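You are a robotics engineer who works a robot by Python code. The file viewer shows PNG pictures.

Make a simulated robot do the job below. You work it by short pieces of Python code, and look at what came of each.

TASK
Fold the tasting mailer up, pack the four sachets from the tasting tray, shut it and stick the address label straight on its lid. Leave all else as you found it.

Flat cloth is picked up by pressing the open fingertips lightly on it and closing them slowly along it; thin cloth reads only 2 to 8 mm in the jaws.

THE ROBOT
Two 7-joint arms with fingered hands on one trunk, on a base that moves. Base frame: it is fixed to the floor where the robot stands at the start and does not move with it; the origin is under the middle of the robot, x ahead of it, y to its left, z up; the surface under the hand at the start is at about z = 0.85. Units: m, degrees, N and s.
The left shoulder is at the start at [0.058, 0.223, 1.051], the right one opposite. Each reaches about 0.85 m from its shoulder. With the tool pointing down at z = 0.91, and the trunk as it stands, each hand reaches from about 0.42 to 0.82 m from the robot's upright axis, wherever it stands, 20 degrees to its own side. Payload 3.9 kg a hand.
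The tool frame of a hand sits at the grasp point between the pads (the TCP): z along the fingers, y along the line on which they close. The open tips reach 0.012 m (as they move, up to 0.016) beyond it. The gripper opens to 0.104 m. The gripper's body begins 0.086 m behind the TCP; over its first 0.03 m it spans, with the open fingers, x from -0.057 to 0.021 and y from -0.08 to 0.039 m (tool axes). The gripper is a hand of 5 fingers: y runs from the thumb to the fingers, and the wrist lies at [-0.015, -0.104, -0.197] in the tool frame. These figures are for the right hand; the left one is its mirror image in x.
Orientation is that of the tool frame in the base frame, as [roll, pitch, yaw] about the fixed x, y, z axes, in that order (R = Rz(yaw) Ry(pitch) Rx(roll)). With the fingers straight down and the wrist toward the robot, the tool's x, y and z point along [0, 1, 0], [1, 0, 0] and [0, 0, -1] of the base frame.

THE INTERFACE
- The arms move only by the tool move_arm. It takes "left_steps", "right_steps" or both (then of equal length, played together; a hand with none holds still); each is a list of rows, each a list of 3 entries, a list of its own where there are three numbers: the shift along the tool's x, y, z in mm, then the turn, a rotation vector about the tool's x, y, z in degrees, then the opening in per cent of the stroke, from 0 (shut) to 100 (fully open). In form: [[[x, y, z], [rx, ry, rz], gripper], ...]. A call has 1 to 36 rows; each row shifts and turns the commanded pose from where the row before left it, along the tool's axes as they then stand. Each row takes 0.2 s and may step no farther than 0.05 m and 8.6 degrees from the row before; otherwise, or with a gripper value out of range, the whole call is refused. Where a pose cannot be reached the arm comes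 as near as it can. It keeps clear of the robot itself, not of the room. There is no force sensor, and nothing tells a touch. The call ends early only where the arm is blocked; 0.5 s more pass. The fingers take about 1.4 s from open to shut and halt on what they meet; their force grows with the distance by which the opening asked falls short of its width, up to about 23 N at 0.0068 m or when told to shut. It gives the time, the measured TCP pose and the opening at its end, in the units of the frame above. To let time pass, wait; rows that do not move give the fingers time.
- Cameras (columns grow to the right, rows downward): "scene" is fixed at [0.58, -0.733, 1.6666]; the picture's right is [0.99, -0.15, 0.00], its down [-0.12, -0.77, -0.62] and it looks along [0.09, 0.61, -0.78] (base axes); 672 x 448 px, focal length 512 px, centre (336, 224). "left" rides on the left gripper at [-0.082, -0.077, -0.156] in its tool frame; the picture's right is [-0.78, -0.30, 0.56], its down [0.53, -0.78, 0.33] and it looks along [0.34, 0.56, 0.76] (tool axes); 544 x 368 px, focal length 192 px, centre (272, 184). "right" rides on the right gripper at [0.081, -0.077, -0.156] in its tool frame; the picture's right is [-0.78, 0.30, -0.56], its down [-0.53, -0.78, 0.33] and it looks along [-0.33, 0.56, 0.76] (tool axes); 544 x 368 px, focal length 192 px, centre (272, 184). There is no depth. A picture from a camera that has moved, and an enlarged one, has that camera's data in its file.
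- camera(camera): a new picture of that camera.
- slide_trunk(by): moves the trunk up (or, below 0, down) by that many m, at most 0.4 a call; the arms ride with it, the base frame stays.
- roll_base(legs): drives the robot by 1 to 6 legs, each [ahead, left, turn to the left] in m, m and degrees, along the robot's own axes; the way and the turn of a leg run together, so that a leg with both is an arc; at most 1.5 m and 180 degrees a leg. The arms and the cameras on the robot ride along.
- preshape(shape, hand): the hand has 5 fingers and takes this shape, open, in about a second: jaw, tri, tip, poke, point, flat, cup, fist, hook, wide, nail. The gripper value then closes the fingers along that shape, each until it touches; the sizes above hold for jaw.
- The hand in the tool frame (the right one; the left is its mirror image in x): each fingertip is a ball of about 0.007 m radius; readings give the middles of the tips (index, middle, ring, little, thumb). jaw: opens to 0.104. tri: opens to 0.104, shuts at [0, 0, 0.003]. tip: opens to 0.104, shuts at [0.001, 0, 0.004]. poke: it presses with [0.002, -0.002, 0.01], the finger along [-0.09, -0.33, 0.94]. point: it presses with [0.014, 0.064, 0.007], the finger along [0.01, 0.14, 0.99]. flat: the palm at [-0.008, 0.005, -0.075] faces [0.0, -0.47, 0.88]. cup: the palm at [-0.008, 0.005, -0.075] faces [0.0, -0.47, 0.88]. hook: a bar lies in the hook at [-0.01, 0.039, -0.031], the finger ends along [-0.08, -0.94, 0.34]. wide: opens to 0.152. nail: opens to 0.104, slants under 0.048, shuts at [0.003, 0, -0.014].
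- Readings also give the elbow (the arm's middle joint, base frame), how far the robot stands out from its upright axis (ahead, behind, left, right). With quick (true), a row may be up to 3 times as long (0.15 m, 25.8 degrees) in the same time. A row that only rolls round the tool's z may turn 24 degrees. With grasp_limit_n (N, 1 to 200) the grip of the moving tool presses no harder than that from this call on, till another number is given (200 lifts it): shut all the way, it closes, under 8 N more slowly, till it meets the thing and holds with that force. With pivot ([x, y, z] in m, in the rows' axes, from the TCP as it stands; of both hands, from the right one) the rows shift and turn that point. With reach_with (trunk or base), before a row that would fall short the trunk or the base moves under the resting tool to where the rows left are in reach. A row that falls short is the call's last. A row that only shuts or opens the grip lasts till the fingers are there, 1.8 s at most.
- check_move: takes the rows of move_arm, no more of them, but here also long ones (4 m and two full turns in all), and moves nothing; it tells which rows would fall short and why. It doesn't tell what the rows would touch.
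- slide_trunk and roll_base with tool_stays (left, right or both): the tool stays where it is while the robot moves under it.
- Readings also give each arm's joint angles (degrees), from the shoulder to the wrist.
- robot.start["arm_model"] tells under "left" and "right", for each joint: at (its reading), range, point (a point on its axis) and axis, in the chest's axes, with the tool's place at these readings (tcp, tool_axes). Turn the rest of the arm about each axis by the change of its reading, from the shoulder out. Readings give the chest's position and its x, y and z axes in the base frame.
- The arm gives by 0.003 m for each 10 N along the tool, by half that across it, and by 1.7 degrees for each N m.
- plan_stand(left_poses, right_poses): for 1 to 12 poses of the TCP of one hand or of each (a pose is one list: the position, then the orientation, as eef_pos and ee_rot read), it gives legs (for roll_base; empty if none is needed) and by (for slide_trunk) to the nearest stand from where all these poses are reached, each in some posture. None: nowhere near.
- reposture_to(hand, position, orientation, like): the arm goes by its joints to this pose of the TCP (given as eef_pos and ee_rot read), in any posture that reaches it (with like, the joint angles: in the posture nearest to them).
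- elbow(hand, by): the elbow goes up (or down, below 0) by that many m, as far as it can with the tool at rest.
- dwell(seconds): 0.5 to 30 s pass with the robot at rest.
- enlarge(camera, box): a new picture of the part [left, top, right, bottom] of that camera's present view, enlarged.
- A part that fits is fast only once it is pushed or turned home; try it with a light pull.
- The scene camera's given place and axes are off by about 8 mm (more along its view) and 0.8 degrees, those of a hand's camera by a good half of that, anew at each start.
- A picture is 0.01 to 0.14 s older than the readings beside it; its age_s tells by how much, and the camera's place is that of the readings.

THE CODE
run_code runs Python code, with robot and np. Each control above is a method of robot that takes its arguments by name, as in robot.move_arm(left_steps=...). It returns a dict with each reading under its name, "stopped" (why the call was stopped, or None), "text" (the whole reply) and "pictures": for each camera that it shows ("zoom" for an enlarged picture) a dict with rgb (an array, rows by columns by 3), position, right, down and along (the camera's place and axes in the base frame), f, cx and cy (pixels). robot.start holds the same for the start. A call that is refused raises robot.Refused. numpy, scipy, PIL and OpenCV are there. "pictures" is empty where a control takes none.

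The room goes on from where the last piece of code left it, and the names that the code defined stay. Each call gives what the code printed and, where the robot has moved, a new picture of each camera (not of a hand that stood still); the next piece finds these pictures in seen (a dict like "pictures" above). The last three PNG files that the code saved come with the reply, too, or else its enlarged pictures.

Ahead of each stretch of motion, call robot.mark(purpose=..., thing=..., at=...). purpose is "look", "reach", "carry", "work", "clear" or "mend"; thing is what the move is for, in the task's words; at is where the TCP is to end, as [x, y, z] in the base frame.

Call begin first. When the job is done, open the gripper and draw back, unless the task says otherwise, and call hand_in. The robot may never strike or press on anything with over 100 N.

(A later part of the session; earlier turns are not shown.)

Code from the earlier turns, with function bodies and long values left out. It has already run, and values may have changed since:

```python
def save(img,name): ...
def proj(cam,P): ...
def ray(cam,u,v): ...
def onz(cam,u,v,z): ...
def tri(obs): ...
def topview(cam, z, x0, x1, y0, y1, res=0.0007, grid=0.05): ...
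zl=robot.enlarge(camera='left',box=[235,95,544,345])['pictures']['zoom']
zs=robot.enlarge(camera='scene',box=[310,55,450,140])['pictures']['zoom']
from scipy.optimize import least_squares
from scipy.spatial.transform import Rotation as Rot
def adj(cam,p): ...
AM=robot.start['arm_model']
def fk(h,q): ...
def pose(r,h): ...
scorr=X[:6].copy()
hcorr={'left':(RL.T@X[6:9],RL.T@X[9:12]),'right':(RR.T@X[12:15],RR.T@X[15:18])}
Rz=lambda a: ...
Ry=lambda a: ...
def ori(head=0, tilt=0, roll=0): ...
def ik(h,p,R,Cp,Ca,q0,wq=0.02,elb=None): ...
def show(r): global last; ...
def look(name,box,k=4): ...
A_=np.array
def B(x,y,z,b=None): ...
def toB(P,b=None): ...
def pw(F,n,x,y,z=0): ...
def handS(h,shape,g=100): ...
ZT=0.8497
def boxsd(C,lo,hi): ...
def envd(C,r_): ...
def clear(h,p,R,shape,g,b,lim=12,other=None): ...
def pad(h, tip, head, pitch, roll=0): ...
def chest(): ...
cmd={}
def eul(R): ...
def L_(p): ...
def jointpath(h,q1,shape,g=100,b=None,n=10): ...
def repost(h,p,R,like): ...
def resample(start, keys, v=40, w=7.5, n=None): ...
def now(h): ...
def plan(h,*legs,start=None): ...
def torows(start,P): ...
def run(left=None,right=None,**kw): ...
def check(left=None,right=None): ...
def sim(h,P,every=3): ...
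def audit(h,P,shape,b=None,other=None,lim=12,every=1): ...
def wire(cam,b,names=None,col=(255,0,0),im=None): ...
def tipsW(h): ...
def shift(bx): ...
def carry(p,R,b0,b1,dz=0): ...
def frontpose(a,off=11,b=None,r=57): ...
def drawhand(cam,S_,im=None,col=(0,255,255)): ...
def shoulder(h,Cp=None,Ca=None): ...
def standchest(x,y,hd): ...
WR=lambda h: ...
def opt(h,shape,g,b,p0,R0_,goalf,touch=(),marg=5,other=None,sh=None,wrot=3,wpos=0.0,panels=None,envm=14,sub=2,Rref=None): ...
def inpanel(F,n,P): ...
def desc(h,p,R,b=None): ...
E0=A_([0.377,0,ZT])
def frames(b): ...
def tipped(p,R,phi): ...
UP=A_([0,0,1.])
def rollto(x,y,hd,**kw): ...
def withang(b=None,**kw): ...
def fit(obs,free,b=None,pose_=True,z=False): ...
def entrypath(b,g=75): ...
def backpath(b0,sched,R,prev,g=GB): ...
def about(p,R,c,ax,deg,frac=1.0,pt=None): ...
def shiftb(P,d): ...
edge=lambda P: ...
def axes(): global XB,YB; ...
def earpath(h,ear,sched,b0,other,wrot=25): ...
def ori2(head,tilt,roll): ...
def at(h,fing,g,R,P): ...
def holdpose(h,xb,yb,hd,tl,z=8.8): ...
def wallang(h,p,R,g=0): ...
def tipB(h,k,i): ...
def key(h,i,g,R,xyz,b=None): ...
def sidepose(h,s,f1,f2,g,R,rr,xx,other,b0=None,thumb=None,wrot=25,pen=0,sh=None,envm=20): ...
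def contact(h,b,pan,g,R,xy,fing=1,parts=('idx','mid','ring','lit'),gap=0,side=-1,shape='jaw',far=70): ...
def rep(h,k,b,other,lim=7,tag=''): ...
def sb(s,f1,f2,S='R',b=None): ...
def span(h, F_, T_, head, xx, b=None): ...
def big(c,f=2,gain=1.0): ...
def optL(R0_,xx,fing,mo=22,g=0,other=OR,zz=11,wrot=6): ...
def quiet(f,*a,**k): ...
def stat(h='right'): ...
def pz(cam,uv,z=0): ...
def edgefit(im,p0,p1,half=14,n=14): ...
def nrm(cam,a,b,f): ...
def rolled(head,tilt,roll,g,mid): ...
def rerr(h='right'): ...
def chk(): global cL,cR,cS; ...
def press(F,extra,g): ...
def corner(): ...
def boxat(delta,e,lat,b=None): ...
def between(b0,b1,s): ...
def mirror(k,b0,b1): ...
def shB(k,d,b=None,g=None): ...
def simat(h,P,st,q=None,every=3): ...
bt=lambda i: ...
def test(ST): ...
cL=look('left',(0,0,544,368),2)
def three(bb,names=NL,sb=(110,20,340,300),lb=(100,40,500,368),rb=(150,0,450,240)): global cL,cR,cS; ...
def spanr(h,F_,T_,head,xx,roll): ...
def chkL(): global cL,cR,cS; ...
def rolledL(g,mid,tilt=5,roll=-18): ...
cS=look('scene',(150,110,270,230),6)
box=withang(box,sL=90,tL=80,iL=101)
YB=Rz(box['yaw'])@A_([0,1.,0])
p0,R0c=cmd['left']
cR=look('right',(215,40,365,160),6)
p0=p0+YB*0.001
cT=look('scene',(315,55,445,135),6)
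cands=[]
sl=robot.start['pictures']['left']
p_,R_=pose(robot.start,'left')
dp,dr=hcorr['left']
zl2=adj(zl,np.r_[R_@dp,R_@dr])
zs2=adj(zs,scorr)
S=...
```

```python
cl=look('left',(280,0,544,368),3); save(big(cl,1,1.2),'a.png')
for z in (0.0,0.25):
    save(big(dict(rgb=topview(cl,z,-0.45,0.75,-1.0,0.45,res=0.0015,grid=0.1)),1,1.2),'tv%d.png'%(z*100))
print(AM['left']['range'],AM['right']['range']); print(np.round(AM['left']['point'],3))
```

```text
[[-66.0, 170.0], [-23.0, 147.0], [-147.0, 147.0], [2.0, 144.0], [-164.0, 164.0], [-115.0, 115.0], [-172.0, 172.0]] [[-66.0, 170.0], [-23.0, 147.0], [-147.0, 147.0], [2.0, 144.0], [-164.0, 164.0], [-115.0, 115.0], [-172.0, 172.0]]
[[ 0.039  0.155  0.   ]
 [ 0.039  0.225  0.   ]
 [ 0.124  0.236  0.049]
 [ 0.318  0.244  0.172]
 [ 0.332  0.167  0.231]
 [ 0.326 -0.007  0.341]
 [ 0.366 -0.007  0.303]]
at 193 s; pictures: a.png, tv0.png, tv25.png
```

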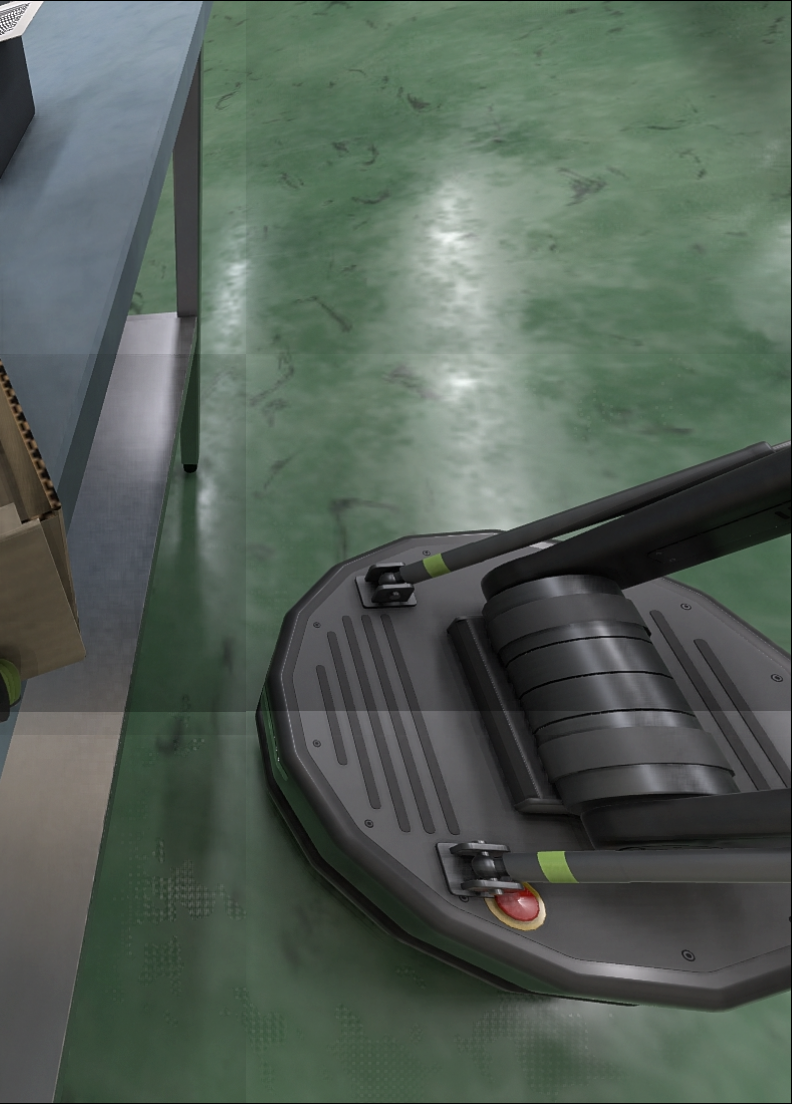

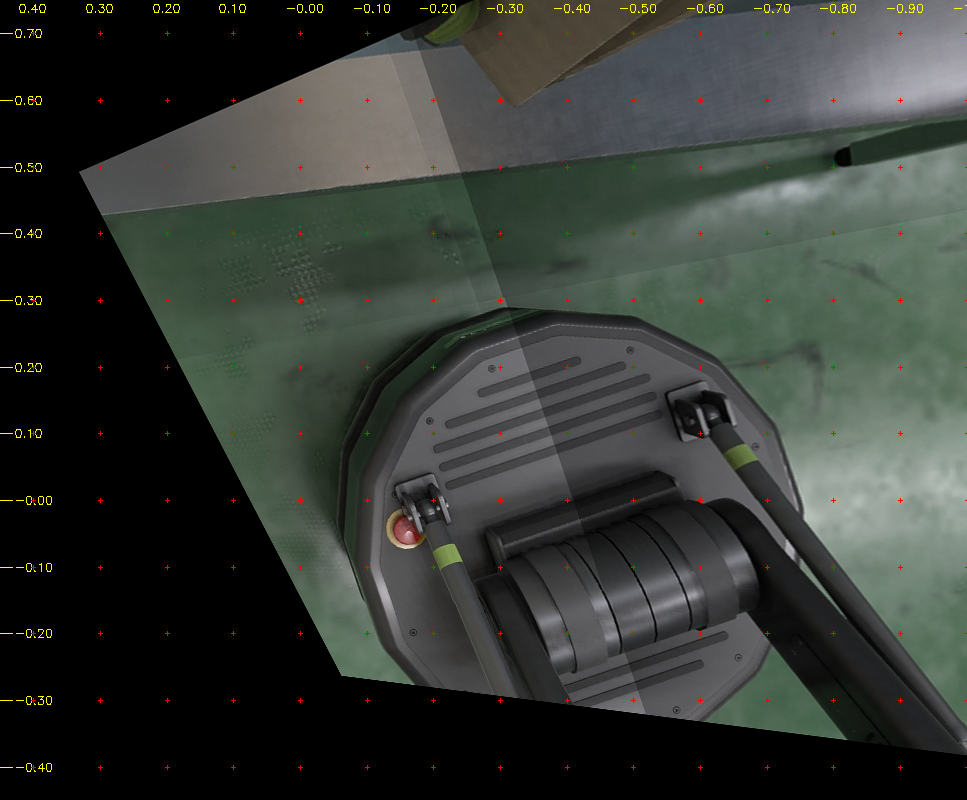

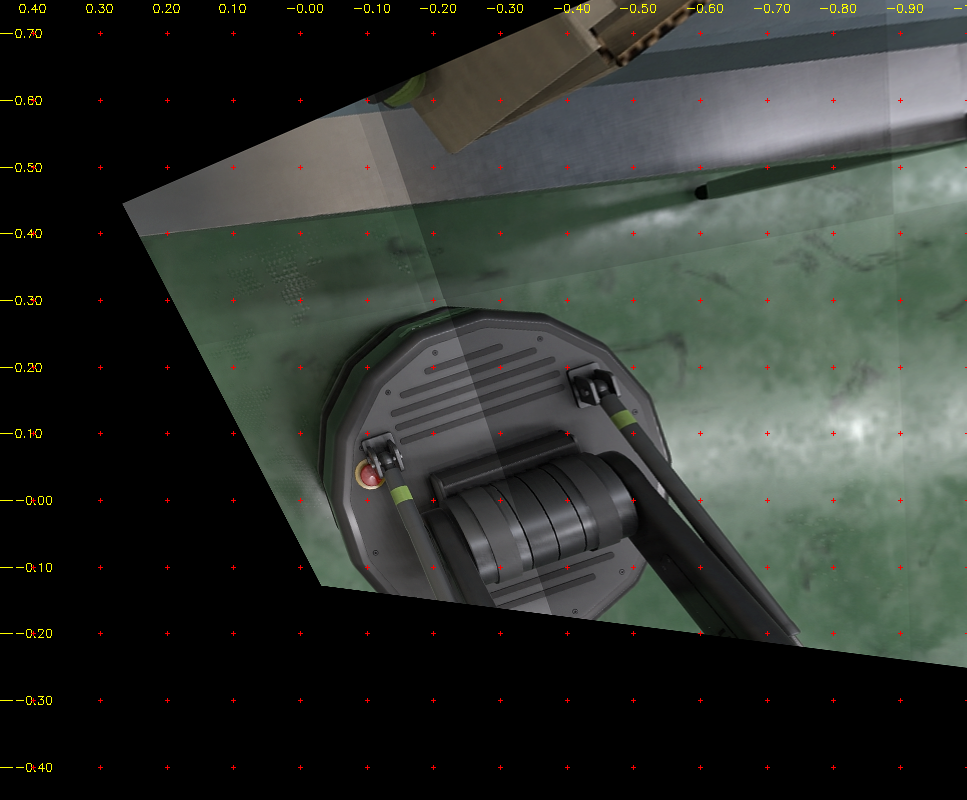

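```python
cs=look('scene',(0,230,230,400),4); save(big(cs,1,1.6),'a.png')
cr=look('right',(0,0,230,200),4); save(big(cr,1,1.3),'b.png')
r=robot.check_move(left_steps=[[[0,0,-100],[0,0,0],0]]); print(r.keys()); print(r['text'])
```

```text
dict_keys(['stopped', 'text', 'every row is in reach', 'left fingertips at the last pose, as now bent (base frame)', 'pictures'])
every row is in reach
left fingertips at the last pose, as now bent (base frame): [[0.401, 0.036, 0.951], [0.412, 0.045, 0.945], [0.426, 0.054, 0.942], [0.442, 0.066, 0.947], [0.391, 0.054, 0.949]]
at 193 s; pictures: scene, a.png, b.png
```

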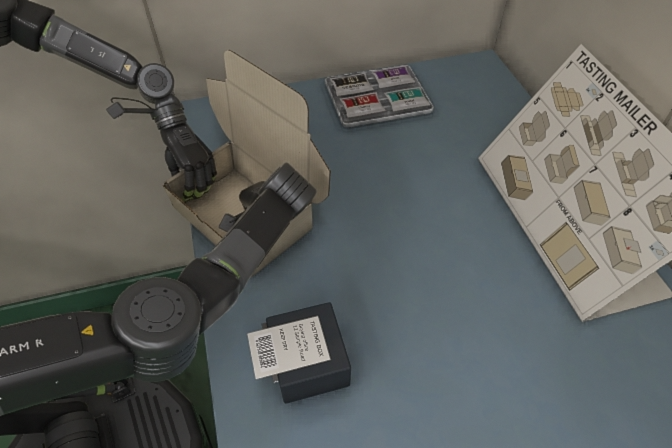

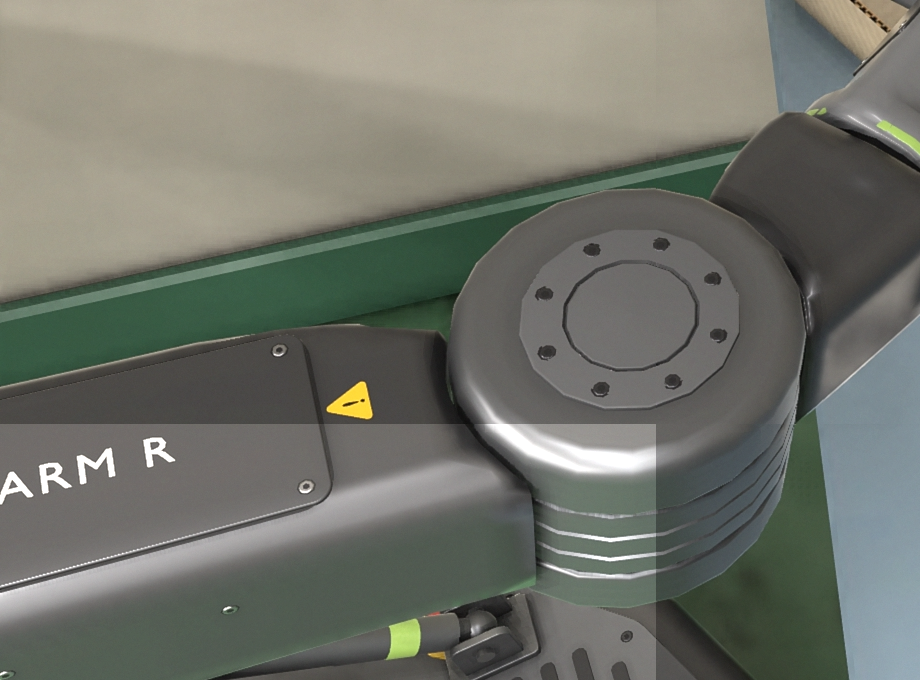

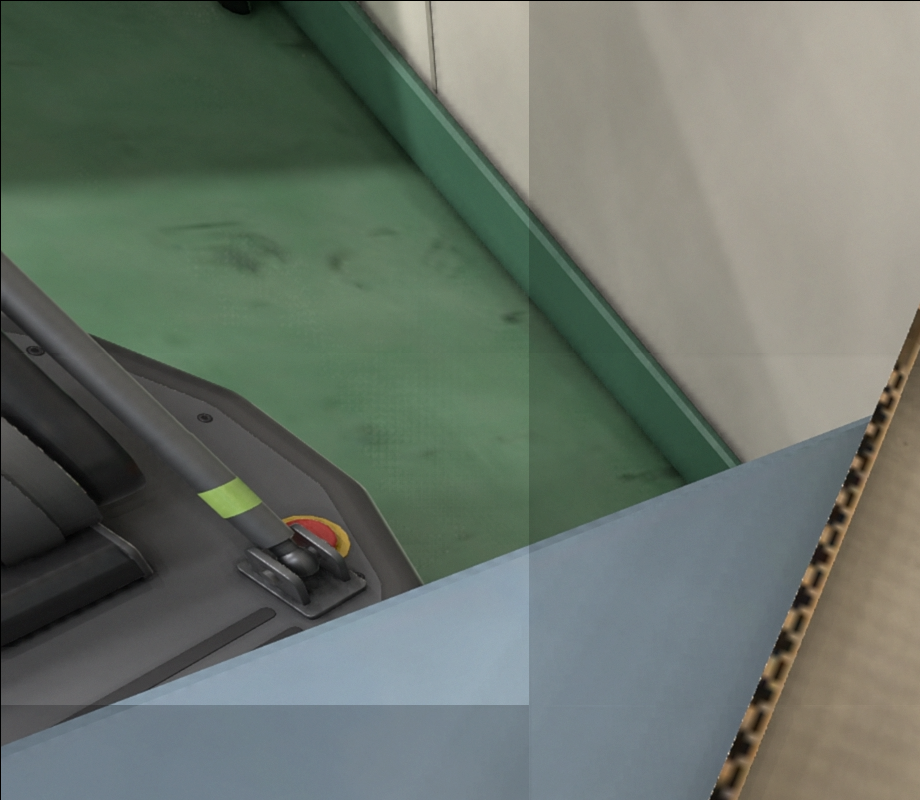

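```python
lat=lambda P:((A_(P)-E0)@Rz(6.45))[...,1]
for cam,uv in[(cs,(345,322)),(cs,(455,295)),(cr,(275,3)),(cr,(420,172)),(cr,(530,305)),(cr,(683,483))]:
    P=onz(cam,*uv,0); print(P.round(3),'lat %.3f'%lat(P))
# skirting top / wall junction: intersect planes
def planeof(cam,a,b):
    n=np.cross(ray(cam,*a),ray(cam,*b)); n/=np.linalg.norm(n); return n,n@cam['position']
n1,d1=planeof(cs,(0,303),(745,141)); n2,d2=planeof(cr,(358,2),(745,462))
for x in(-0.5,0,0.5):
    yz=np.linalg.solve(A_([n1[1:],n2[1:]]),[d1-n1[0]*x,d2-n2[0]*x]); print(x,yz,lat([x,*yz]))
print(onz(cs,768,0,ZT),lat(onz(seen['scene'],190,100,ZT)))
```

```text
[-0.191  0.31  -0.   ] lat 0.372
[-0.095  0.324  0.   ] lat 0.375
[-0.83   0.234  0.   ] lat 0.368
[-0.58   0.265  0.   ] lat 0.371
[-0.372  0.286  0.   ] lat 0.368
[-0.076  0.323  0.   ] lat 0.371
-0.5 [0.3083 0.097 ] 0.4049086219494492
0 [0.423  0.0194] 0.4627090003240449
0.5 [ 0.5377 -0.0583] 0.5205093786986406
[ 0.3856 -0.0679  0.8497] 0.35801746003579094
at 193 s; pictures: none, as the robot has not moved
```

```python
def chestat(x,y,hd,h):
    s=(h-1.0563)/(1.1987-1.0563); return A_([x,y,h])+Rz(hd)@A_([0.0175-0.0435*s,-0.002,0]),Rz(hd)@Ry(9.65-8.45*s)
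SA={'cherry':A_([0.7911,0.2435,0.869]),'sesame':A_([0.779,0.3277,0.869]),'mint':A_([0.9034,0.248,0.869]),'plum':A_([0.8892,0.3418,0.869])}
def ikelb(h,p,R,Cp,Ca,q0,sw):
    # swivel: 0 = outward horizontal, +90 up
    S=shoulder(h,Cp,Ca); W=p+R@WR(h); u=(W-S); d=np.linalg.norm(u); u/=d
    o=np.cross(UP,u)*(1 if h=='left' else -1); o/=np.linalg.norm(o); v=np.cross(u,o)*(1 if h=='left' else -1)
    n=o*np.cos(np.radians(sw))+v*np.sin(np.radians(sw)); nn=np.cross(u,n)
    pc=Ca.T@(p-Cp); Rc=Ca.T@R; lo,hi=np.array(AM[h]['range']).T
    def f(q):
        pp,RR_,J=fk(h,q); e=Cp+Ca@J[3]-S; e=e-u*(e@u); e/=np.linalg.norm(e)
        return np.r_[(pp-pc)*1000,Rot.from_matrix(RR_@Rc.T).as_rotvec()*300,(e-n)*60,(q-q0)*0.002]
    s=least_squares(f,np.clip(q0,lo+2.1,hi-2.1),bounds=(lo+2,hi-2)); J=Cp+fk(h,s.x)[2]@Ca.T
    return s.x,np.linalg.norm(s.fun[:9]),J,d
qn=A_([90,50,-100,80,60,-70,40.])
for st in[(0.10,-0.06,-35,1.13),(0.10,-0.05,-40,1.2)]:
    Cp,Ca=chestat(*st); print(st,shoulder('left',Cp,Ca).round(3))
    for nm,p,R in[('cherry',SA['cherry'],ori(6)),('plum',SA['plum'],ori(6)),('mid',A_([0.68,0.12,0.98]),ori(-10)),('place',A_([0.60,-0.08,0.87]),ori(-20))]:
        for sw in(-70,-45,0,45,70):
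            q,e,J,d=ikelb('left',p,R,Cp,Ca,qn,sw); print(' ',nm,sw,q.round(),round(e,1),'elb',J[3].round(2),'lat %.2f d %.3f'%(lat(J[3]),d))
```

```text
(0.1, -0.06, -35, 1.13) [0.255 0.103 1.127]
  cherry -70 [ 168.  120. -144.   98.   44.  -74.   30.] 42.1 elb [0.4  0.36 0.97] lat 0.35 d 0.458
  cherry -45 [ 168.  118. -145.   96.   45.  -74.   31.] 19.0 elb [0.4  0.36 0.98] lat 0.35 d 0.458
  cherry 0 [ 127.  100. -126.   94.   58.  -57.   46.] 0.0 elb [0.42 0.39 1.09] lat 0.38 d 0.458
  cherry 45 [ -3. 114. -32.  94.  72. -26.  67.] 0.0 elb [0.46 0.33 1.25] lat 0.32 d 0.458
  cherry 70 [-21. 129. -34.  94.  64.  -8.  92.] 0.0 elb [0.49 0.26 1.3 ] lat 0.25 d 0.458
  plum -70 [ 38.  55.  29.  52.  27. -73.  -9.] 0.0 elb [0.5  0.26 0.98] lat 0.25 d 0.585
  plum -45 [ 31.  65.  12.  52.  46. -66.   1.] 0.0 elb [0.49 0.3  1.01] lat 0.29 d 0.585
  plum 0 [ 51.  82. -48.  52.  81. -48.  11.] 0.0 elb [0.48 0.34 1.09] lat 0.32 d 0.585
  plum 45 [ 121.   77. -145.   46.  112.  -37.    6.] 17.5 elb [0.51 0.31 1.15] lat 0.30 d 0.585
  plum 70 [ 111.   70. -145.   34.  130.  -40.   -5.] 36.9 elb [0.53 0.28 1.14] lat 0.26 d 0.585
  mid -70 [ 168.  113. -137.  125.   58.  -93.   38.] 41.1 elb [0.41 0.37 1.01] lat 0.36 d 0.332
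  mid -45 [ 168.  111. -138.  125.   59.  -93.   40.] 16.8 elb [0.42 0.37 1.02] lat 0.36 d 0.332
  mid 0 [ 74. 103. -62. 124.  70. -69.  52.] 0.0 elb [0.4  0.4  1.16] lat 0.39 d 0.332
  mid 45 [ 14. 133. -31. 124.  79. -29.  66.] 0.0 elb [0.38 0.31 1.34] lat 0.31 d 0.332
  mid 70 [  4. 145. -33. 124.  78. -15.  74.] 8.8 elb [0.39 0.25 1.39] lat 0.25 d 0.332
  place -70 [  21.   20.   -3.  133.    9. -112.   25.] 0.0 elb [0.4  0.13 0.83] lat 0.13 d 0.291
  place -45 [  25.   41.  -17.  133.   25. -105.   48.] 0.0 elb [0.46 0.22 0.9 ] lat 0.21 d 0.291
  place 0 [ 80.  69. -86. 133.  42. -80.  84.] 0.0 elb [0.54 0.27 1.09] lat 0.25 d 0.291
  place 45 [ 130.   55. -145.  132.   46.  -62.  105.] 16.4 elb [0.55 0.22 1.23] lat 0.20 d 0.291
  place 70 [ 130.   52. -145.  132.   47.  -63.  107.] 40.2 elb [0.55 0.2  1.23] lat 0.18 d 0.291
(0.1, -0.05, -40, 1.2) [0.253 0.113 1.199]
  cherry -70 [ 168.  133. -143.   93.   33.  -71.   24.] 30.7 elb [0.39 0.32 0.99] lat 0.32 d 0.473
  cherry -45 [ 168.  130. -145.   91.   35.  -71.   25.] 7.1 elb [0.4  0.33 1.  ] lat 0.33 d 0.473
  cherry 0 [ 135.  106. -145.   91.   50.  -51.   50.] 1.7 elb [0.42 0.39 1.13] lat 0.38 d 0.473
  cherry 45 [ -9. 105. -35.  90.  55. -25.  82.] 0.0 elb [0.48 0.34 1.27] lat 0.32 d 0.473
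  cherry 70 [-33. 120. -31.  90.  29. -11. 127.] 0.0 elb [0.52 0.27 1.32] lat 0.25 d 0.473
  plum -70 [ 25.  53.  37.  46.  26. -63. -11.] 0.0 elb [0.5  0.26 1.03] lat 0.24 d 0.596
  plum -45 [ 17.  61.  21.  46.  44. -57.  -1.] 0.0 elb [0.49 0.3  1.06] lat 0.28 d 0.596
  plum 0 [ 17.  78. -22.  46.  78. -42.  10.] 0.0 elb [0.49 0.33 1.13] lat 0.32 d 0.596
  plum 45 [ 102.   79. -145.   45.  123.  -25.    4.] 3.2 elb [0.51 0.31 1.2 ] lat 0.29 d 0.596
  plum 70 [  94.   74. -145.   36.  140.  -28.   -7.] 23.0 elb [0.53 0.28 1.19] lat 0.26 d 0.596
  mid -70 [ 168.  131. -141.  126.   42.  -95.   29.] 28.1 elb [0.39 0.33 0.99] lat 0.32 d 0.331
  mid -45 [ 168.  128. -142.  125.   43.  -95.   32.] 3.8 elb [0.4  0.33 1.01] lat 0.33 d 0.331
  mid 0 [  98.  106. -100.  124.   56.  -65.   56.] 0.0 elb [0.41 0.4  1.19] lat 0.40 d 0.331
  mid 45 [  7. 125. -38. 124.  53. -31.  87.] 0.0 elb [0.43 0.33 1.38] lat 0.32 d 0.331
  mid 70 [-12. 142. -37. 124.  20. -16. 135.] 0.0 elb [0.45 0.23 1.44] lat 0.22 d 0.331
  place -70 [  6.  18.   1. 127.   4. -96.  25.] 0.0 elb [0.35 0.16 0.89] lat 0.16 d 0.321
  place -45 [  8.  40. -14. 127.  16. -92.  48.] 0.0 elb [0.42 0.24 0.95] lat 0.23 d 0.321
  place 0 [ 56.  69. -78. 127.  30. -76.  86.] 0.0 elb [0.53 0.27 1.12] lat 0.25 d 0.321
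  place 45 [ 112.   56. -145.  126.   33.  -61.  113.] 14.1 elb [0.57 0.2  1.25] lat 0.17 d 0.321
  place 70 [ 112.   54. -145.  126.   35.  -62.  114.] 38.2 elb [0.57 0.18 1.26] lat 0.16 d 0.321
at 193 s; pictures: none, as the robot has not moved
```

```python
def swivel(h,J):
    S,W=J[1],J[5]; u=(W-S)/np.linalg.norm(W-S); sg=1 if h=='left' else -1
    o=np.cross(UP,u)*sg; o/=np.linalg.norm(o); v=np.cross(u,o)*sg; e=J[3]-S
    return np.degrees(np.arctan2(e@v,e@o))
Cp,Ca=chest(); qL=A_(last['left_joint angles']); pL,RL=cmd['left']; pL=p0+UP*0.001; RL=R0c
q,e,J=ik('left',pL,RL,Cp,Ca,qL); print(q.round(),swivel('left',J),J[3].round(3))
for sw in(0,-15,-30,-45):
    q,e,J,d=ikelb('left',pL,RL,Cp,Ca,q,sw); print(sw,q.round(),round(e,1),J[3].round(3),'r from axis %.3f'%np.hypot(*(J[3][:2]-[0.023,-0.3096])),'d %.2f'%d)
def wingpath(h,b,angs,heads,roll=70,s=82,d=56,g=75):
    sg=1 if h=='left' else -1; pan='wL' if h=='left' else 'wR'; P=[]
    for a,hd in zip(angs,heads):
        bb=withang(b,**{pan:a}); R=ori(b['yaw']-sg*hd,0,-sg*roll)
        P.append(contact(h,bb,pan,g,R,(157+s-12,sg*(111.5+d)),fing=1,far=40))
    return P
F_=withang(box); F_['c']=A_([0.645,-0.125,0.8525]); F_['yaw']=-12
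angs=[0,20,45,70,90,110,136]; heads=[10,10,10,10,10,5,0]
for h in('left','right'):
    P=wingpath(h,F_,angs,heads)
    for a,k in zip(angs,P):
        print(h,a,toB(k[0],F_).round(),'wr',(k[0]+k[1]@WR(h)).round(2),clear(h,*k[:2],'jaw',k[2],withang(F_,**{'wL' if h=='left' else 'wR':a}),15))
# wing root against the wall top
for lid in(0,5,10,15):
    o=[]
    for a in(20,35,50,65,80,90):
        Fr=frames(withang(box,lid=lid,wL=a)); pts=A_([pw(Fr,'wL',np.interp(dd,[0,12.5,27.5,42.5],[158,160,167,181]),111.5+dd) for dd in np.arange(0,42,1.)])
        T=A_([toB(p) for p in pts]); m=(T[:,0]<81)&(T[:,1]>114)&(T[:,1]<125); o.append(round(T[m,2].min(),1) if m.any() else None)
    print(lid,o)
print(toB(pw(frames(box),'tL',0,200,-1.3)),toB(pw(frames(box),'tL',0,207,-1.3)))
```

```text
[  93.   53. -120.   89.  -36.   41.  119.] 22.864928525145032 [0.086 0.213 1.193]
0 [ 67.  56. -82.  89. -62.  54. 134.] 0.0 [0.055 0.213 1.116] r from axis 0.523 d 0.48
-15 [ 50.  52. -58.  89. -74.  64. 139.] 0.0 [0.045 0.198 1.066] r from axis 0.508 d 0.48
-30 [ 39.  45. -38.  89. -85.  75. 141.] 0.0 [0.042 0.172 1.018] r from axis 0.482 d 0.48
-45 [ 32.  37. -23.  89. -96.  86. 141.] 0.0 [0.049 0.136 0.978] r from axis 0.447 d 0.48
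left 0 [ 61. 175. 155.] wr [0.72 0.25 1.06] wL:idxT -0(243,163)
left 20 [ 42. 176. 156.] wr [0.7  0.25 1.06] wL:idxT -0(243,164)
left 45 [ 20. 169. 158.] wr [0.67 0.25 1.06] wL:idxT -0(243,166)
left 70 [  2. 152. 160.] wr [0.65 0.24 1.07] wL:idxT -0(243,169)
left 90 [ -6. 133. 160.] wr [0.64 0.22 1.07] wL:idxT -0(243,170)
left 110 [ -8. 108. 160.] wr [0.62 0.19 1.07] wL:idxT -0(243,172)
left 136 [  2.  78. 160.] wr [0.6  0.16 1.07] wL:idxT -0(243,173)
right 0 [  61. -175.  155.] wr [ 0.56 -0.5   1.06] wR:idxT -0(243,-163)
right 20 [  42. -176.  156.] wr [ 0.54 -0.49  1.06] wR:idxT -0(243,-164)
right 45 [  20. -169.  158.] wr [ 0.52 -0.48  1.06] wR:idxT -0(243,-166)
right 70 [   2. -152.  160.] wr [ 0.5  -0.46  1.07] wR:idxT -0(243,-169)
right 90 [  -6. -133.  160.] wr [ 0.5  -0.44  1.07] wR:idxT -0(243,-170)
right 110 [  -8. -108.  160.] wr [ 0.49 -0.41  1.07] wR:idxT -0(243,-172)
right 136 [  2. -78. 160.] wr [ 0.49 -0.37  1.07] wR:idxT -0(243,-173)
0 [None, np.float64(78.8), np.float64(77.7), np.float64(77.6), np.float64(79.9), None]
5 [None, np.float64(77.6), np.float64(77.0), np.float64(76.7), np.float64(78.6), None]
10 [None, np.float64(77.0), np.float64(76.3), np.float64(76.1), np.float64(77.3), None]
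15 [None, np.float64(76.1), np.float64(75.6), np.float64(75.4), np.float64(76.0), None]
[  0.     122.7257  77.4803] [  0.     115.8321  78.6958]
at 193 s; pictures: none, as the robot has not moved
```

```python
def sim2(h,P,Cp,Ca,q,every=3,pr=True):
    for i,(p,R,g) in enumerate(P):
        q,e,J=ik(h,p,R,Cp,Ca,q)
        if pr and(i%every==0 or i==len(P)-1 or e>1): print(' ',i,q.round(),round(e,1),'elb',J[3].round(2),'lat %.2f sw %.0f d %.2f'%(lat(J[3]),swivel(h,J),np.linalg.norm(J[5]-J[1])))
    return q
st1=(0.112,-0.10,-15)
x0,y0,h0=last['robot x, y, heading']; Dz=Rz(st1[2]-h0)
ride=lambda p:A_([st1[0],st1[1],0])+Dz@(A_(p)-[x0,y0,0])
b1=withang(box); b1['c']=ride(box['c']); b1['yaw']=box['yaw']+st1[2]-h0; print(b1['c'],b1['yaw'])
b2=withang(b1); b2['c']=A_([0.645,-0.125,0.8525]); b2['yaw']=-12
qL=ikelb('left',pL,RL,Cp,Ca,A_(last['left_joint angles']),-35)[0]; qR=A_(last['right_joint angles'])
C1,A1=chestat(*st1,1.1987)
kL1=(ride(pL),Dz@RL,0); kR1=(ride(cmd['right'][0]),Dz@cmd['right'][1],0)
kL2=(*carry(*kL1[:2],b1,b2),0); kR2=(*carry(*kR1[:2],b1,b2),0)
print('turn'); qL=sim2('left',resample(kL1,[kL2]),C1,A1,qL); qR=sim2('right',resample(kR1,[kR2]),C1,A1,qR)
def toWing(h,b,k0,P):
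    sg=1 if h=='left' else -1
    return [(k0[0]+UP*0.05,k0[1],35),(k0[0]+UP*0.10+Rz(b['yaw'])@A_([0,sg*.01,0]),k0[1],40),(B(20,sg*205,160,b),ori(b['yaw']-sg*30,0,-sg*55),70),(P[0][0]+Rz(b['yaw'])@A_([0.01,sg*0.035,0]),P[0][1],75),(P[0][0]+Rz(b['yaw'])@A_([0.008,0,0]),P[0][1],75)]
PW=wingpath('left',b2,angs,heads)
PP=resample(kL2,toWing('left',b2,kL2,PW)); print('L to wing'); qL=sim2('left',PP,C1,A1,qL,2); audit('left',PP,'jaw',b2)
print('sweep'); qL=sim2('left',PW,C1,A1,qL,2)
```

```text
[ 0.639  -0.1393  0.8525] 3.2152805217372347
turn
  0 [ 40.  41. -33.  83. -87.  83. 134.] 0.0 elb [0.4  0.27 1.01] lat 0.26 sw -36 d 0.50
  2 [ 47.  37. -36.  68. -85.  93. 119.] 0.0 elb [0.43 0.24 1.02] lat 0.23 sw -38 d 0.54
  0 [ 75.   7. -88.  49. -69.  59. 117.] 0.0 elb [ 0.37 -0.42  1.11] lat -0.41 sw -7 d 0.59
  2 [ 76.  11. -92.  59. -75.  49. 135.] 0.0 elb [ 0.36 -0.44  1.11] lat -0.43 sw -3 d 0.57
L to wing
  0 [ 50.  38. -35.  71. -84.  95. 123.] 0.0 elb [0.43 0.24 1.03] lat 0.24 sw -38 d 0.54
  2 [ 55.  40. -33.  73. -81. 101. 130.] 0.0 elb [0.45 0.25 1.06] lat 0.24 sw -40 d 0.53
  4 [ 56.  40. -31.  65. -78. 100. 137.] 0.0 elb [0.45 0.25 1.06] lat 0.24 sw -42 d 0.55
  6 [ 57.  41. -29.  58. -76.  98. 145.] 0.0 elb [0.45 0.25 1.07] lat 0.24 sw -43 d 0.57
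  8 [ 57.  42. -28.  53. -74.  96. 154.] 0.0 elb [0.45 0.26 1.07] lat 0.25 sw -44 d 0.58
  10 [ 57.  43. -26.  50. -72.  93. 164.] 0.0 elb [0.44 0.27 1.07] lat 0.26 sw -45 d 0.59
  12 [ 56.  45. -30.  48. -64.  84. 170.] 0.0 elb [0.44 0.28 1.07] lat 0.27 sw -40 d 0.59
  14 [ 59.  50. -50.  48. -40.  67. 170.] 0.0 elb [0.43 0.3  1.09] lat 0.29 sw -21 d 0.59
  15 [ 61.  53. -61.  56. -32.  58. 170.] 0.0 elb [0.43 0.31 1.1 ] lat 0.30 sw -12 d 0.57
0 eFL:thT 6(-130,155) | eBL:litT 8(129,209) | sL:thT 6(-51,174) | tL:lit2 7(2,219) | iL:litT -1(-2,229)
1 tL:ringT 6(-20,220) | iL:ringT 5(-20,201)
9 wL:ring1 11(242,194)
12 wL:midT 10(229,192)
13 wL:idxT 5(244,191)
15 wL:idxT 8(244,163)
sweep
  0 [ 60.  55. -62.  59. -31.  57. 170.] 0.0 elb [0.42 0.31 1.1 ] lat 0.31 sw -11 d 0.57
  2 [ 57.  63. -63.  74. -27.  50. 170.] 0.0 elb [0.39 0.35 1.11] lat 0.35 sw -5 d 0.53
  4 [ 58.  67. -69.  86. -24.  40. 170.] 0.0 elb [0.38 0.36 1.13] lat 0.36 sw -1 d 0.49
  6 [ 70.  67. -86.  98. -17.  15. 170.] 0.0 elb [0.39 0.36 1.15] lat 0.36 sw 5 d 0.44
at 193 s; pictures: none, as the robot has not moved
```

```python
qL0=ikelb('left',pL,RL,Cp,Ca,A_(last['left_joint angles']),-35)[0]
qL2=sim2('left',resample(kL1,[kL2]),C1,A1,qL0,pr=False)
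for hd,tl,rl in[(-90,50,0),(-75,50,0),(-60,45,-20),(-45,30,-45),(-90,60,20),(-45,55,0)]:
    R=ori(b2['yaw']+hd,tl,rl); o=[]
    for xyz in[(95,165,150),(35,120,150),(42,75,150)]:
        q,e,J,d=ikelb('left',B(*xyz,b2),R,C1,A1,qL2,-40); o.append('%s e%.0f d%.2f'%(q[4:].round(),e,d))
    print(hd,tl,rl,o)
qn=A_([55,42,-28,55,105,-90,-15.])
for k in PW[::2]:
    qn,e,J,d=ikelb('left',k[0],k[1],C1,A1,qn,-40); print(qn.round(),e.round(1),J[3].round(2))
```

```text
-90 50 0 ['[-129.  110.   78.] e37 d0.68', '[-45.  95.  89.] e0 d0.61', '[-45.  89.  91.] e0 d0.60']
-75 50 0 ['[-45.  89.  85.] e0 d0.62', '[-47.  72.  98.] e0 d0.55', '[-49.  66. 100.] e0 d0.55']
-60 45 -20 ['[-51.  68. 117.] e0 d0.59', '[-58.  57. 129.] e0 d0.52', '[-61.  52. 132.] e0 d0.51']
-45 30 -45 ['[-61.  68. 149.] e0 d0.59', '[-68.  60. 163.] e0 d0.52', '[-71.  55. 167.] e0 d0.51']
-90 60 20 ['[-108.  113.   59.] e43 d0.68', '[-37. 100.  65.] e0 d0.61', '[-37.  94.  66.] e0 d0.61']
-45 55 0 ['[-50.  39. 101.] e0 d0.52', '[-61.  31. 112.] e0 d0.45', '[-68.  25. 118.] e0 d0.45']
[ 46.  44. -24.  59. 118. -68.   2.] 0.0 [0.41 0.28 1.04]
[ 34.  47. -16.  74. 116. -65.   8.] 0.0 [0.38 0.3  1.02]
[ 28.  47. -13.  86. 112. -60.  15.] 0.0 [0.36 0.31 1.  ]
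[ 24.  45. -15.  98.  94. -45.  34.] 0.0 [0.35 0.3  0.99]
at 193 s; pictures: none, as the robot has not moved
```

```python
kL=(p0+UP*0.0005-YB*0.001,R0c,0); kR=(cmd['right'][0]+UP*0.0062,cmd['right'][1],0)
robot.mark(purpose='carry',thing='mailer',at=[0.563,-0.01,0.869])
r=quiet(run,left=plan('left',([kL],8,4)),right=plan('right',([kR],8,4)))
stat('left')
r=robot.elbow(hand='left',by=-0.18); show(r); stat('left')
z=robot.enlarge(camera='right',box=[285,110,325,145])['pictures']['zoom']; save(big(z,1,1.6),'z1.png')
def arcleg(x,y,hd):
    x0,y0,h0=last['robot x, y, heading']; t=hd-h0; d=Rz(-h0-t/2)@A_([x-x0,y-y0,0])/np.sinc(t/360)
    return [round(float(d[0]),4),round(float(d[1]),4),round(float(t),2)]
print(arcleg(0.108,-0.17,-5),last['stands out'],last['chest position'])
```

```text
t 194.0 err [ 0.5 -2.3 -0.5] other [ 2.6 -1.8  3.5] w 0.0088 tips y [108.8 107.6 107.4 108.4 126.7] z [16.  11.2  9.5 18.5 13.5] tool y [ 8.8 11.  12.6 13.9 -8.8]
t 196.4 stopped None
left [0.3745, 0.0139, 0.8689] [175.1, 15.8, 40.4] w 0.0089 jaw q [37.4, 44.7, -36.2, 90.7, -87.1, 75.7, 141.4] elb [0.0476, 0.1675, 1.016]
right [0.5267, -0.0959, 0.8623] [179.9, 0.1, -153.0] w 0.0 jaw q [75.7, 6.3, -86.3, 46.2, -67.8, 63.4, 110.9] elb [0.4141, -0.432, 1.1124]
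t 196.4 err [ 0.3 -1.7 -0.6] other [ 2.3 -1.5  3.7] w 0.0089 tips y [109.  108.4 107.9 107.8 127.6] z [15.1 11.7  9.4 18.  13.5] tool y [ 9.2 10.9 12.6 15.1 -9.1]
[0.1012, 0.1297, -23.4] [0.626, 0.358, 0.526, 0.307] [0.0036, -0.3146, 1.2012]
at 196 s; pictures: scene, left, z1.png
```

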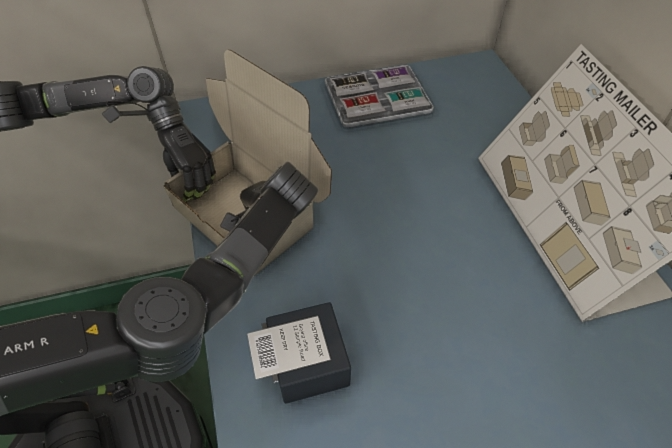

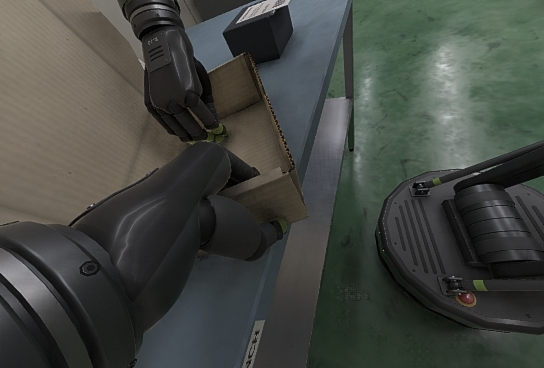

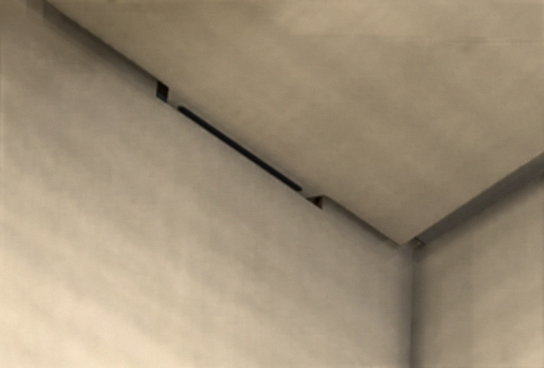

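```python
x0,y0,h0=last['robot x, y, heading']; old={h:cmd[h] for h in cmd}; pre={h:pose(last,h) for h in cmd}
robot.mark(purpose='carry',thing='mailer',at=[0.559,-0.012,0.869])
r=robot.roll_base(legs=[arcleg(0.108,-0.17,-5)]); show(r); print(r['robot x, y, heading'],r['chest position'],r['stands out']); print(r['text'][:300])
x1,y1,h1=r['robot x, y, heading']; Dz=Rz(h1-h0); ride=lambda p:A_([x1,y1,0])+Dz@(A_(p)-[x0,y0,0])
for h in cmd: cmd[h]=(ride(old[h][0]),Dz@old[h][1]); print(h,((pose(r,h)[0]-cmd[h][0])*1000).round(1))
box_old=withang(box); box=withang(box); box['c']=ride(box['c']); box['yaw']+=h1-h0; print(box['c'],box['yaw'])
three(box,names=['base','back','sL','iL','wL','front','iR','wR','tuck'],sb=(200,20,420,300),lb=(0,0,400,300),rb=(100,0,544,368))
```

```text
t 198.5 stopped None
left [0.558, -0.0126, 0.8705] [175.0, 15.9, 17.2] w 0.0088 jaw q [37.4, 44.8, -36.2, 90.7, -86.9, 75.5, 141.5] elb [0.3156, 0.2557, 1.0144]
right [0.6536, -0.1727, 0.8625] [179.9, 0.0, -176.4] w 0.0 jaw q [75.7, 6.3, -86.3, 46.2, -67.8, 63.5, 111.0] elb [0.4192, -0.4336, 1.1137]
[0.1087, -0.1711, -4.9] [0.0872, -0.1667, 1.2003] [0.626, 0.358, 0.526, 0.307]
time_s: 198.5
left_eef_pos: [0.558, -0.0126, 0.8705]
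left_ee_rot: [175.0, 15.9, 17.2]
left_gripper_width: 0.0088
left_shape: jaw
left_fingertips: [[-0.0042, 0.0099, 0.0031], [0.011, 0.011, 0.0038], [0.0271, 0.0111, 0.0], [0.0421, 0.0131, -0.013], [0.0001, -0.0091, 0.0022]]
left_joint angles: [37.4, 
left [-0.6 -1.3  1. ]
right [0.5 0.3 3.9]
[ 0.6342 -0.1173  0.8525] 13.315280521737236
at 198 s; pictures: scene, right, left, c.png, a.png, b.png
```

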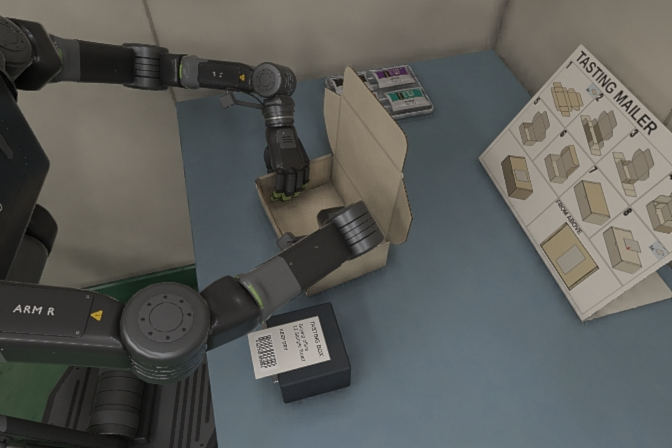

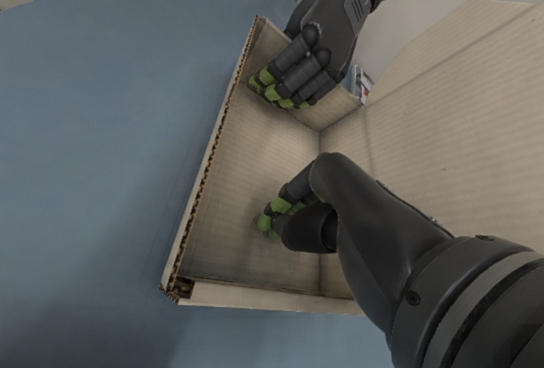

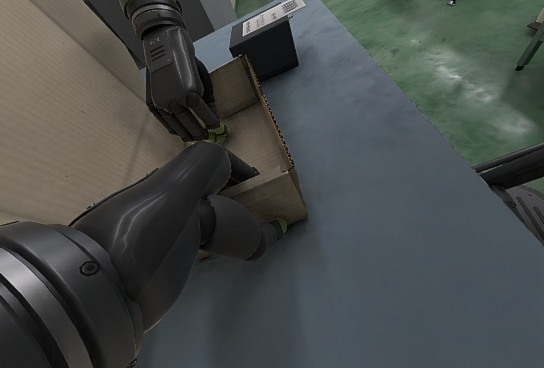

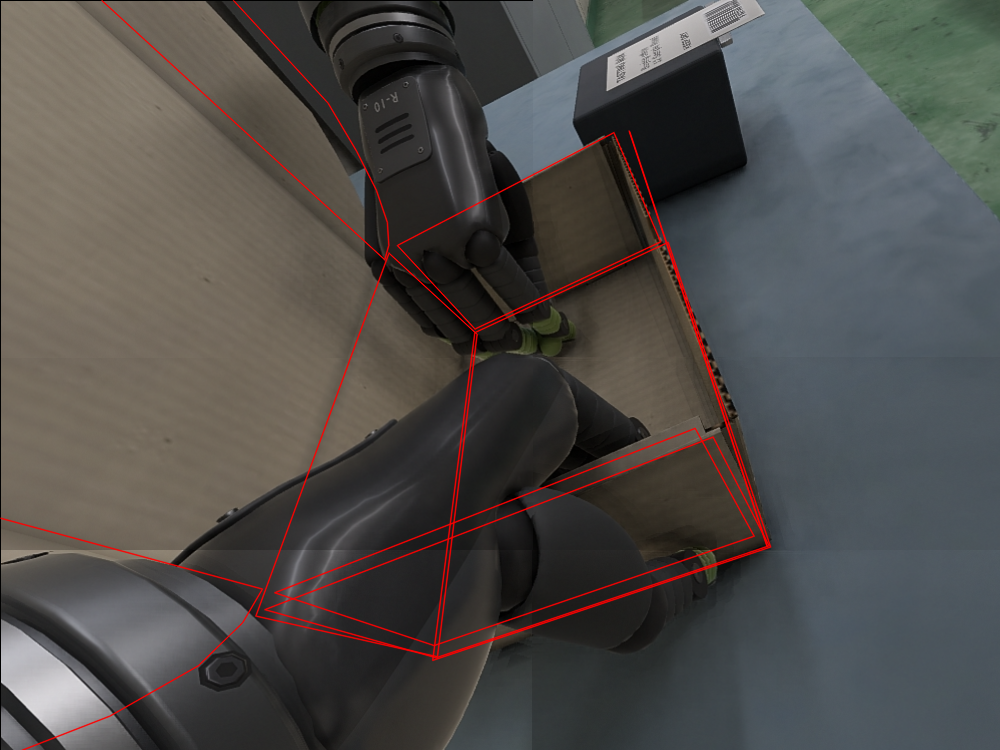

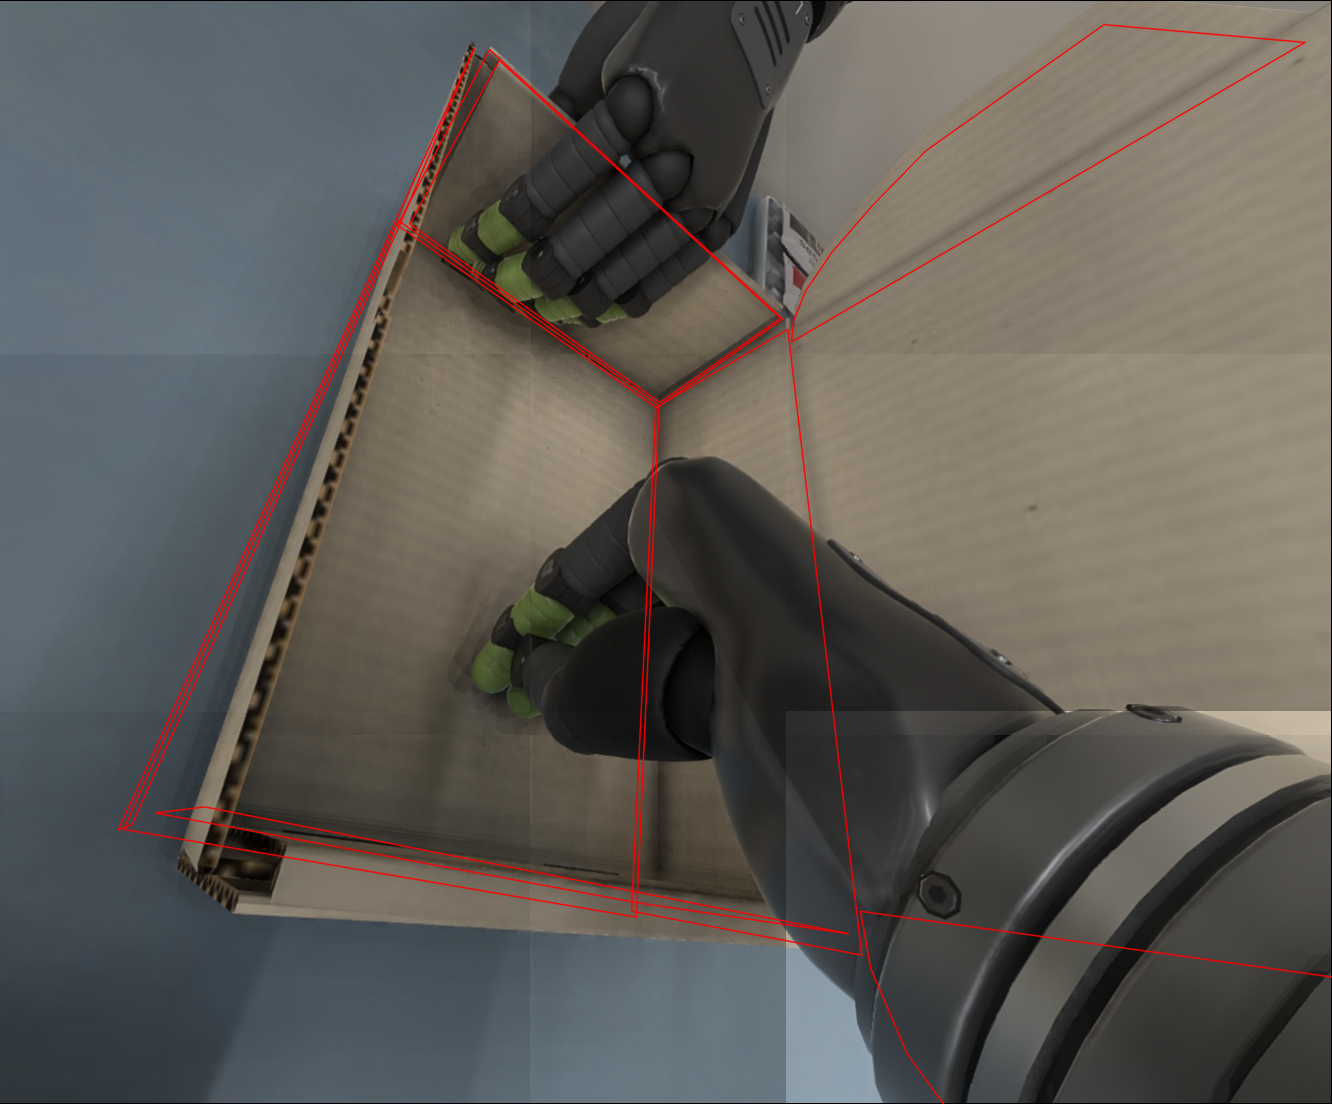

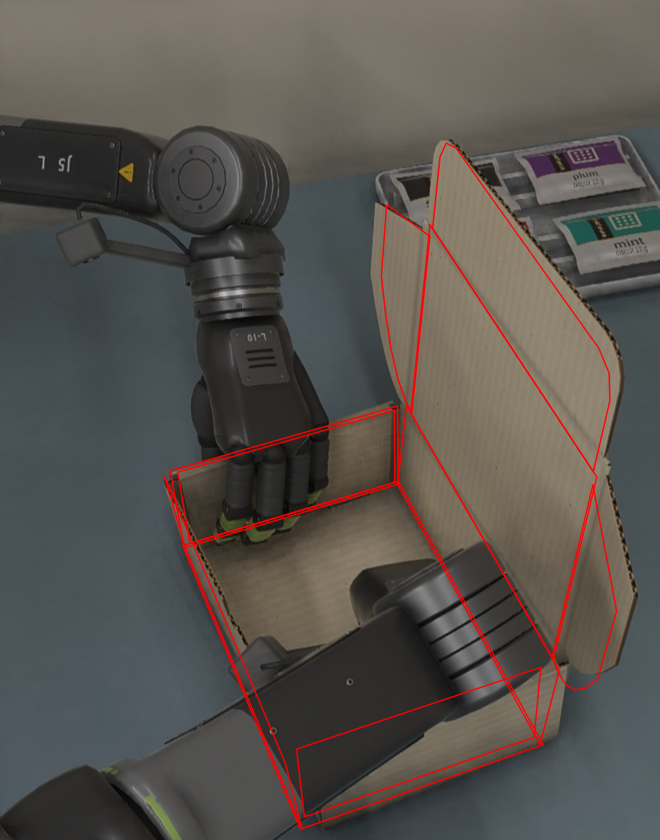

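```python
obs=[(cS,'front',(-155.5,121.3,0),(165,481)),(cS,'base',(80,-123.5,-1.3),(560,737)),(cS,'sR',(80.5,-200,-1.3),(568,664)),(cS,'lid',(310.5,-113,0),(606,474)),(cS,'lid',(310.5,113,0),(429,222)),
(cS,'wL',(280,179,1.3),(374,202)),(cS,'wR',(280,-179,0),(634,596)),(cS,'wR',(223.5,-179,0),(615,665)),(cS,'iL',(76.5,279.5,-1.3),(397,483)),
(cR,'front',(-155.5,-121.3,0),(208,868)),(cR,'front',(-155.5,121.3,0),(471,43)),(cR,'iL',(76.5,279.5,-1.3),(657,397)),(cL,'sL',(-80.5,122.5,-1.3),(768,549)),(cL,'front',(-155.5,-121.3,0),(617,135))]
box=fit(obs,['front','back','lid','wL','wR'])
XB=Rz(box['yaw'])@A_([1,0,0.]);YB=Rz(box['yaw'])@A_([0,1.,0])
save(wire(cS,box),'b.png'); stat('left'); stat('right'); print(toB(pose(last,'right')[0]))
```

```text
c [ 0.6403 -0.1142  0.8525] yaw 16.2 {'front': 86.1, 'back': 95.8, 'lid': -14.7, 'wR': 9.9, 'eBR': 90.7, 'sR': 90.0, 'eFR': 90.0, 'tR': 80.0, 'iR': 101.0, 'eBL': 92.0, 'eFL': 88.0, 'sL': 90.0, 'tL': 80.0, 'iL': 101.0, 'wL': -1.9} tip None res [-0. -2. -3. -2. -1. -3.  2. -9. -5. -1.  0.  1.  4.  0. -3.  2. -3. -3. -4. -1. -0.  8.  4.  3. -0. -3. -6.  4.]
t 198.5 err [-0.9 -1.   1. ] other [0.6 0.2 3.9] w 0.0088 tips y [110.4 109.4 110.  109.4 129.4] z [17.  12.3 11.5 20.  15.1] tool y [ 9.9 11.  11.1 13.1 -9.1]
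t 198.5 err [0.6 0.2 3.9] other [-0.9 -1.   1. ] w 0.0 tips y [-61.2 -67.2 -61.1 -63.4 -49.6] z [ 7.9 10.9 10.4 22.7 14.2] tool y [-2.3 -5.   4.9  6.1 11. ]
[ -3.6468 -59.8813  10.    ]
at 198 s; pictures: b.png
```

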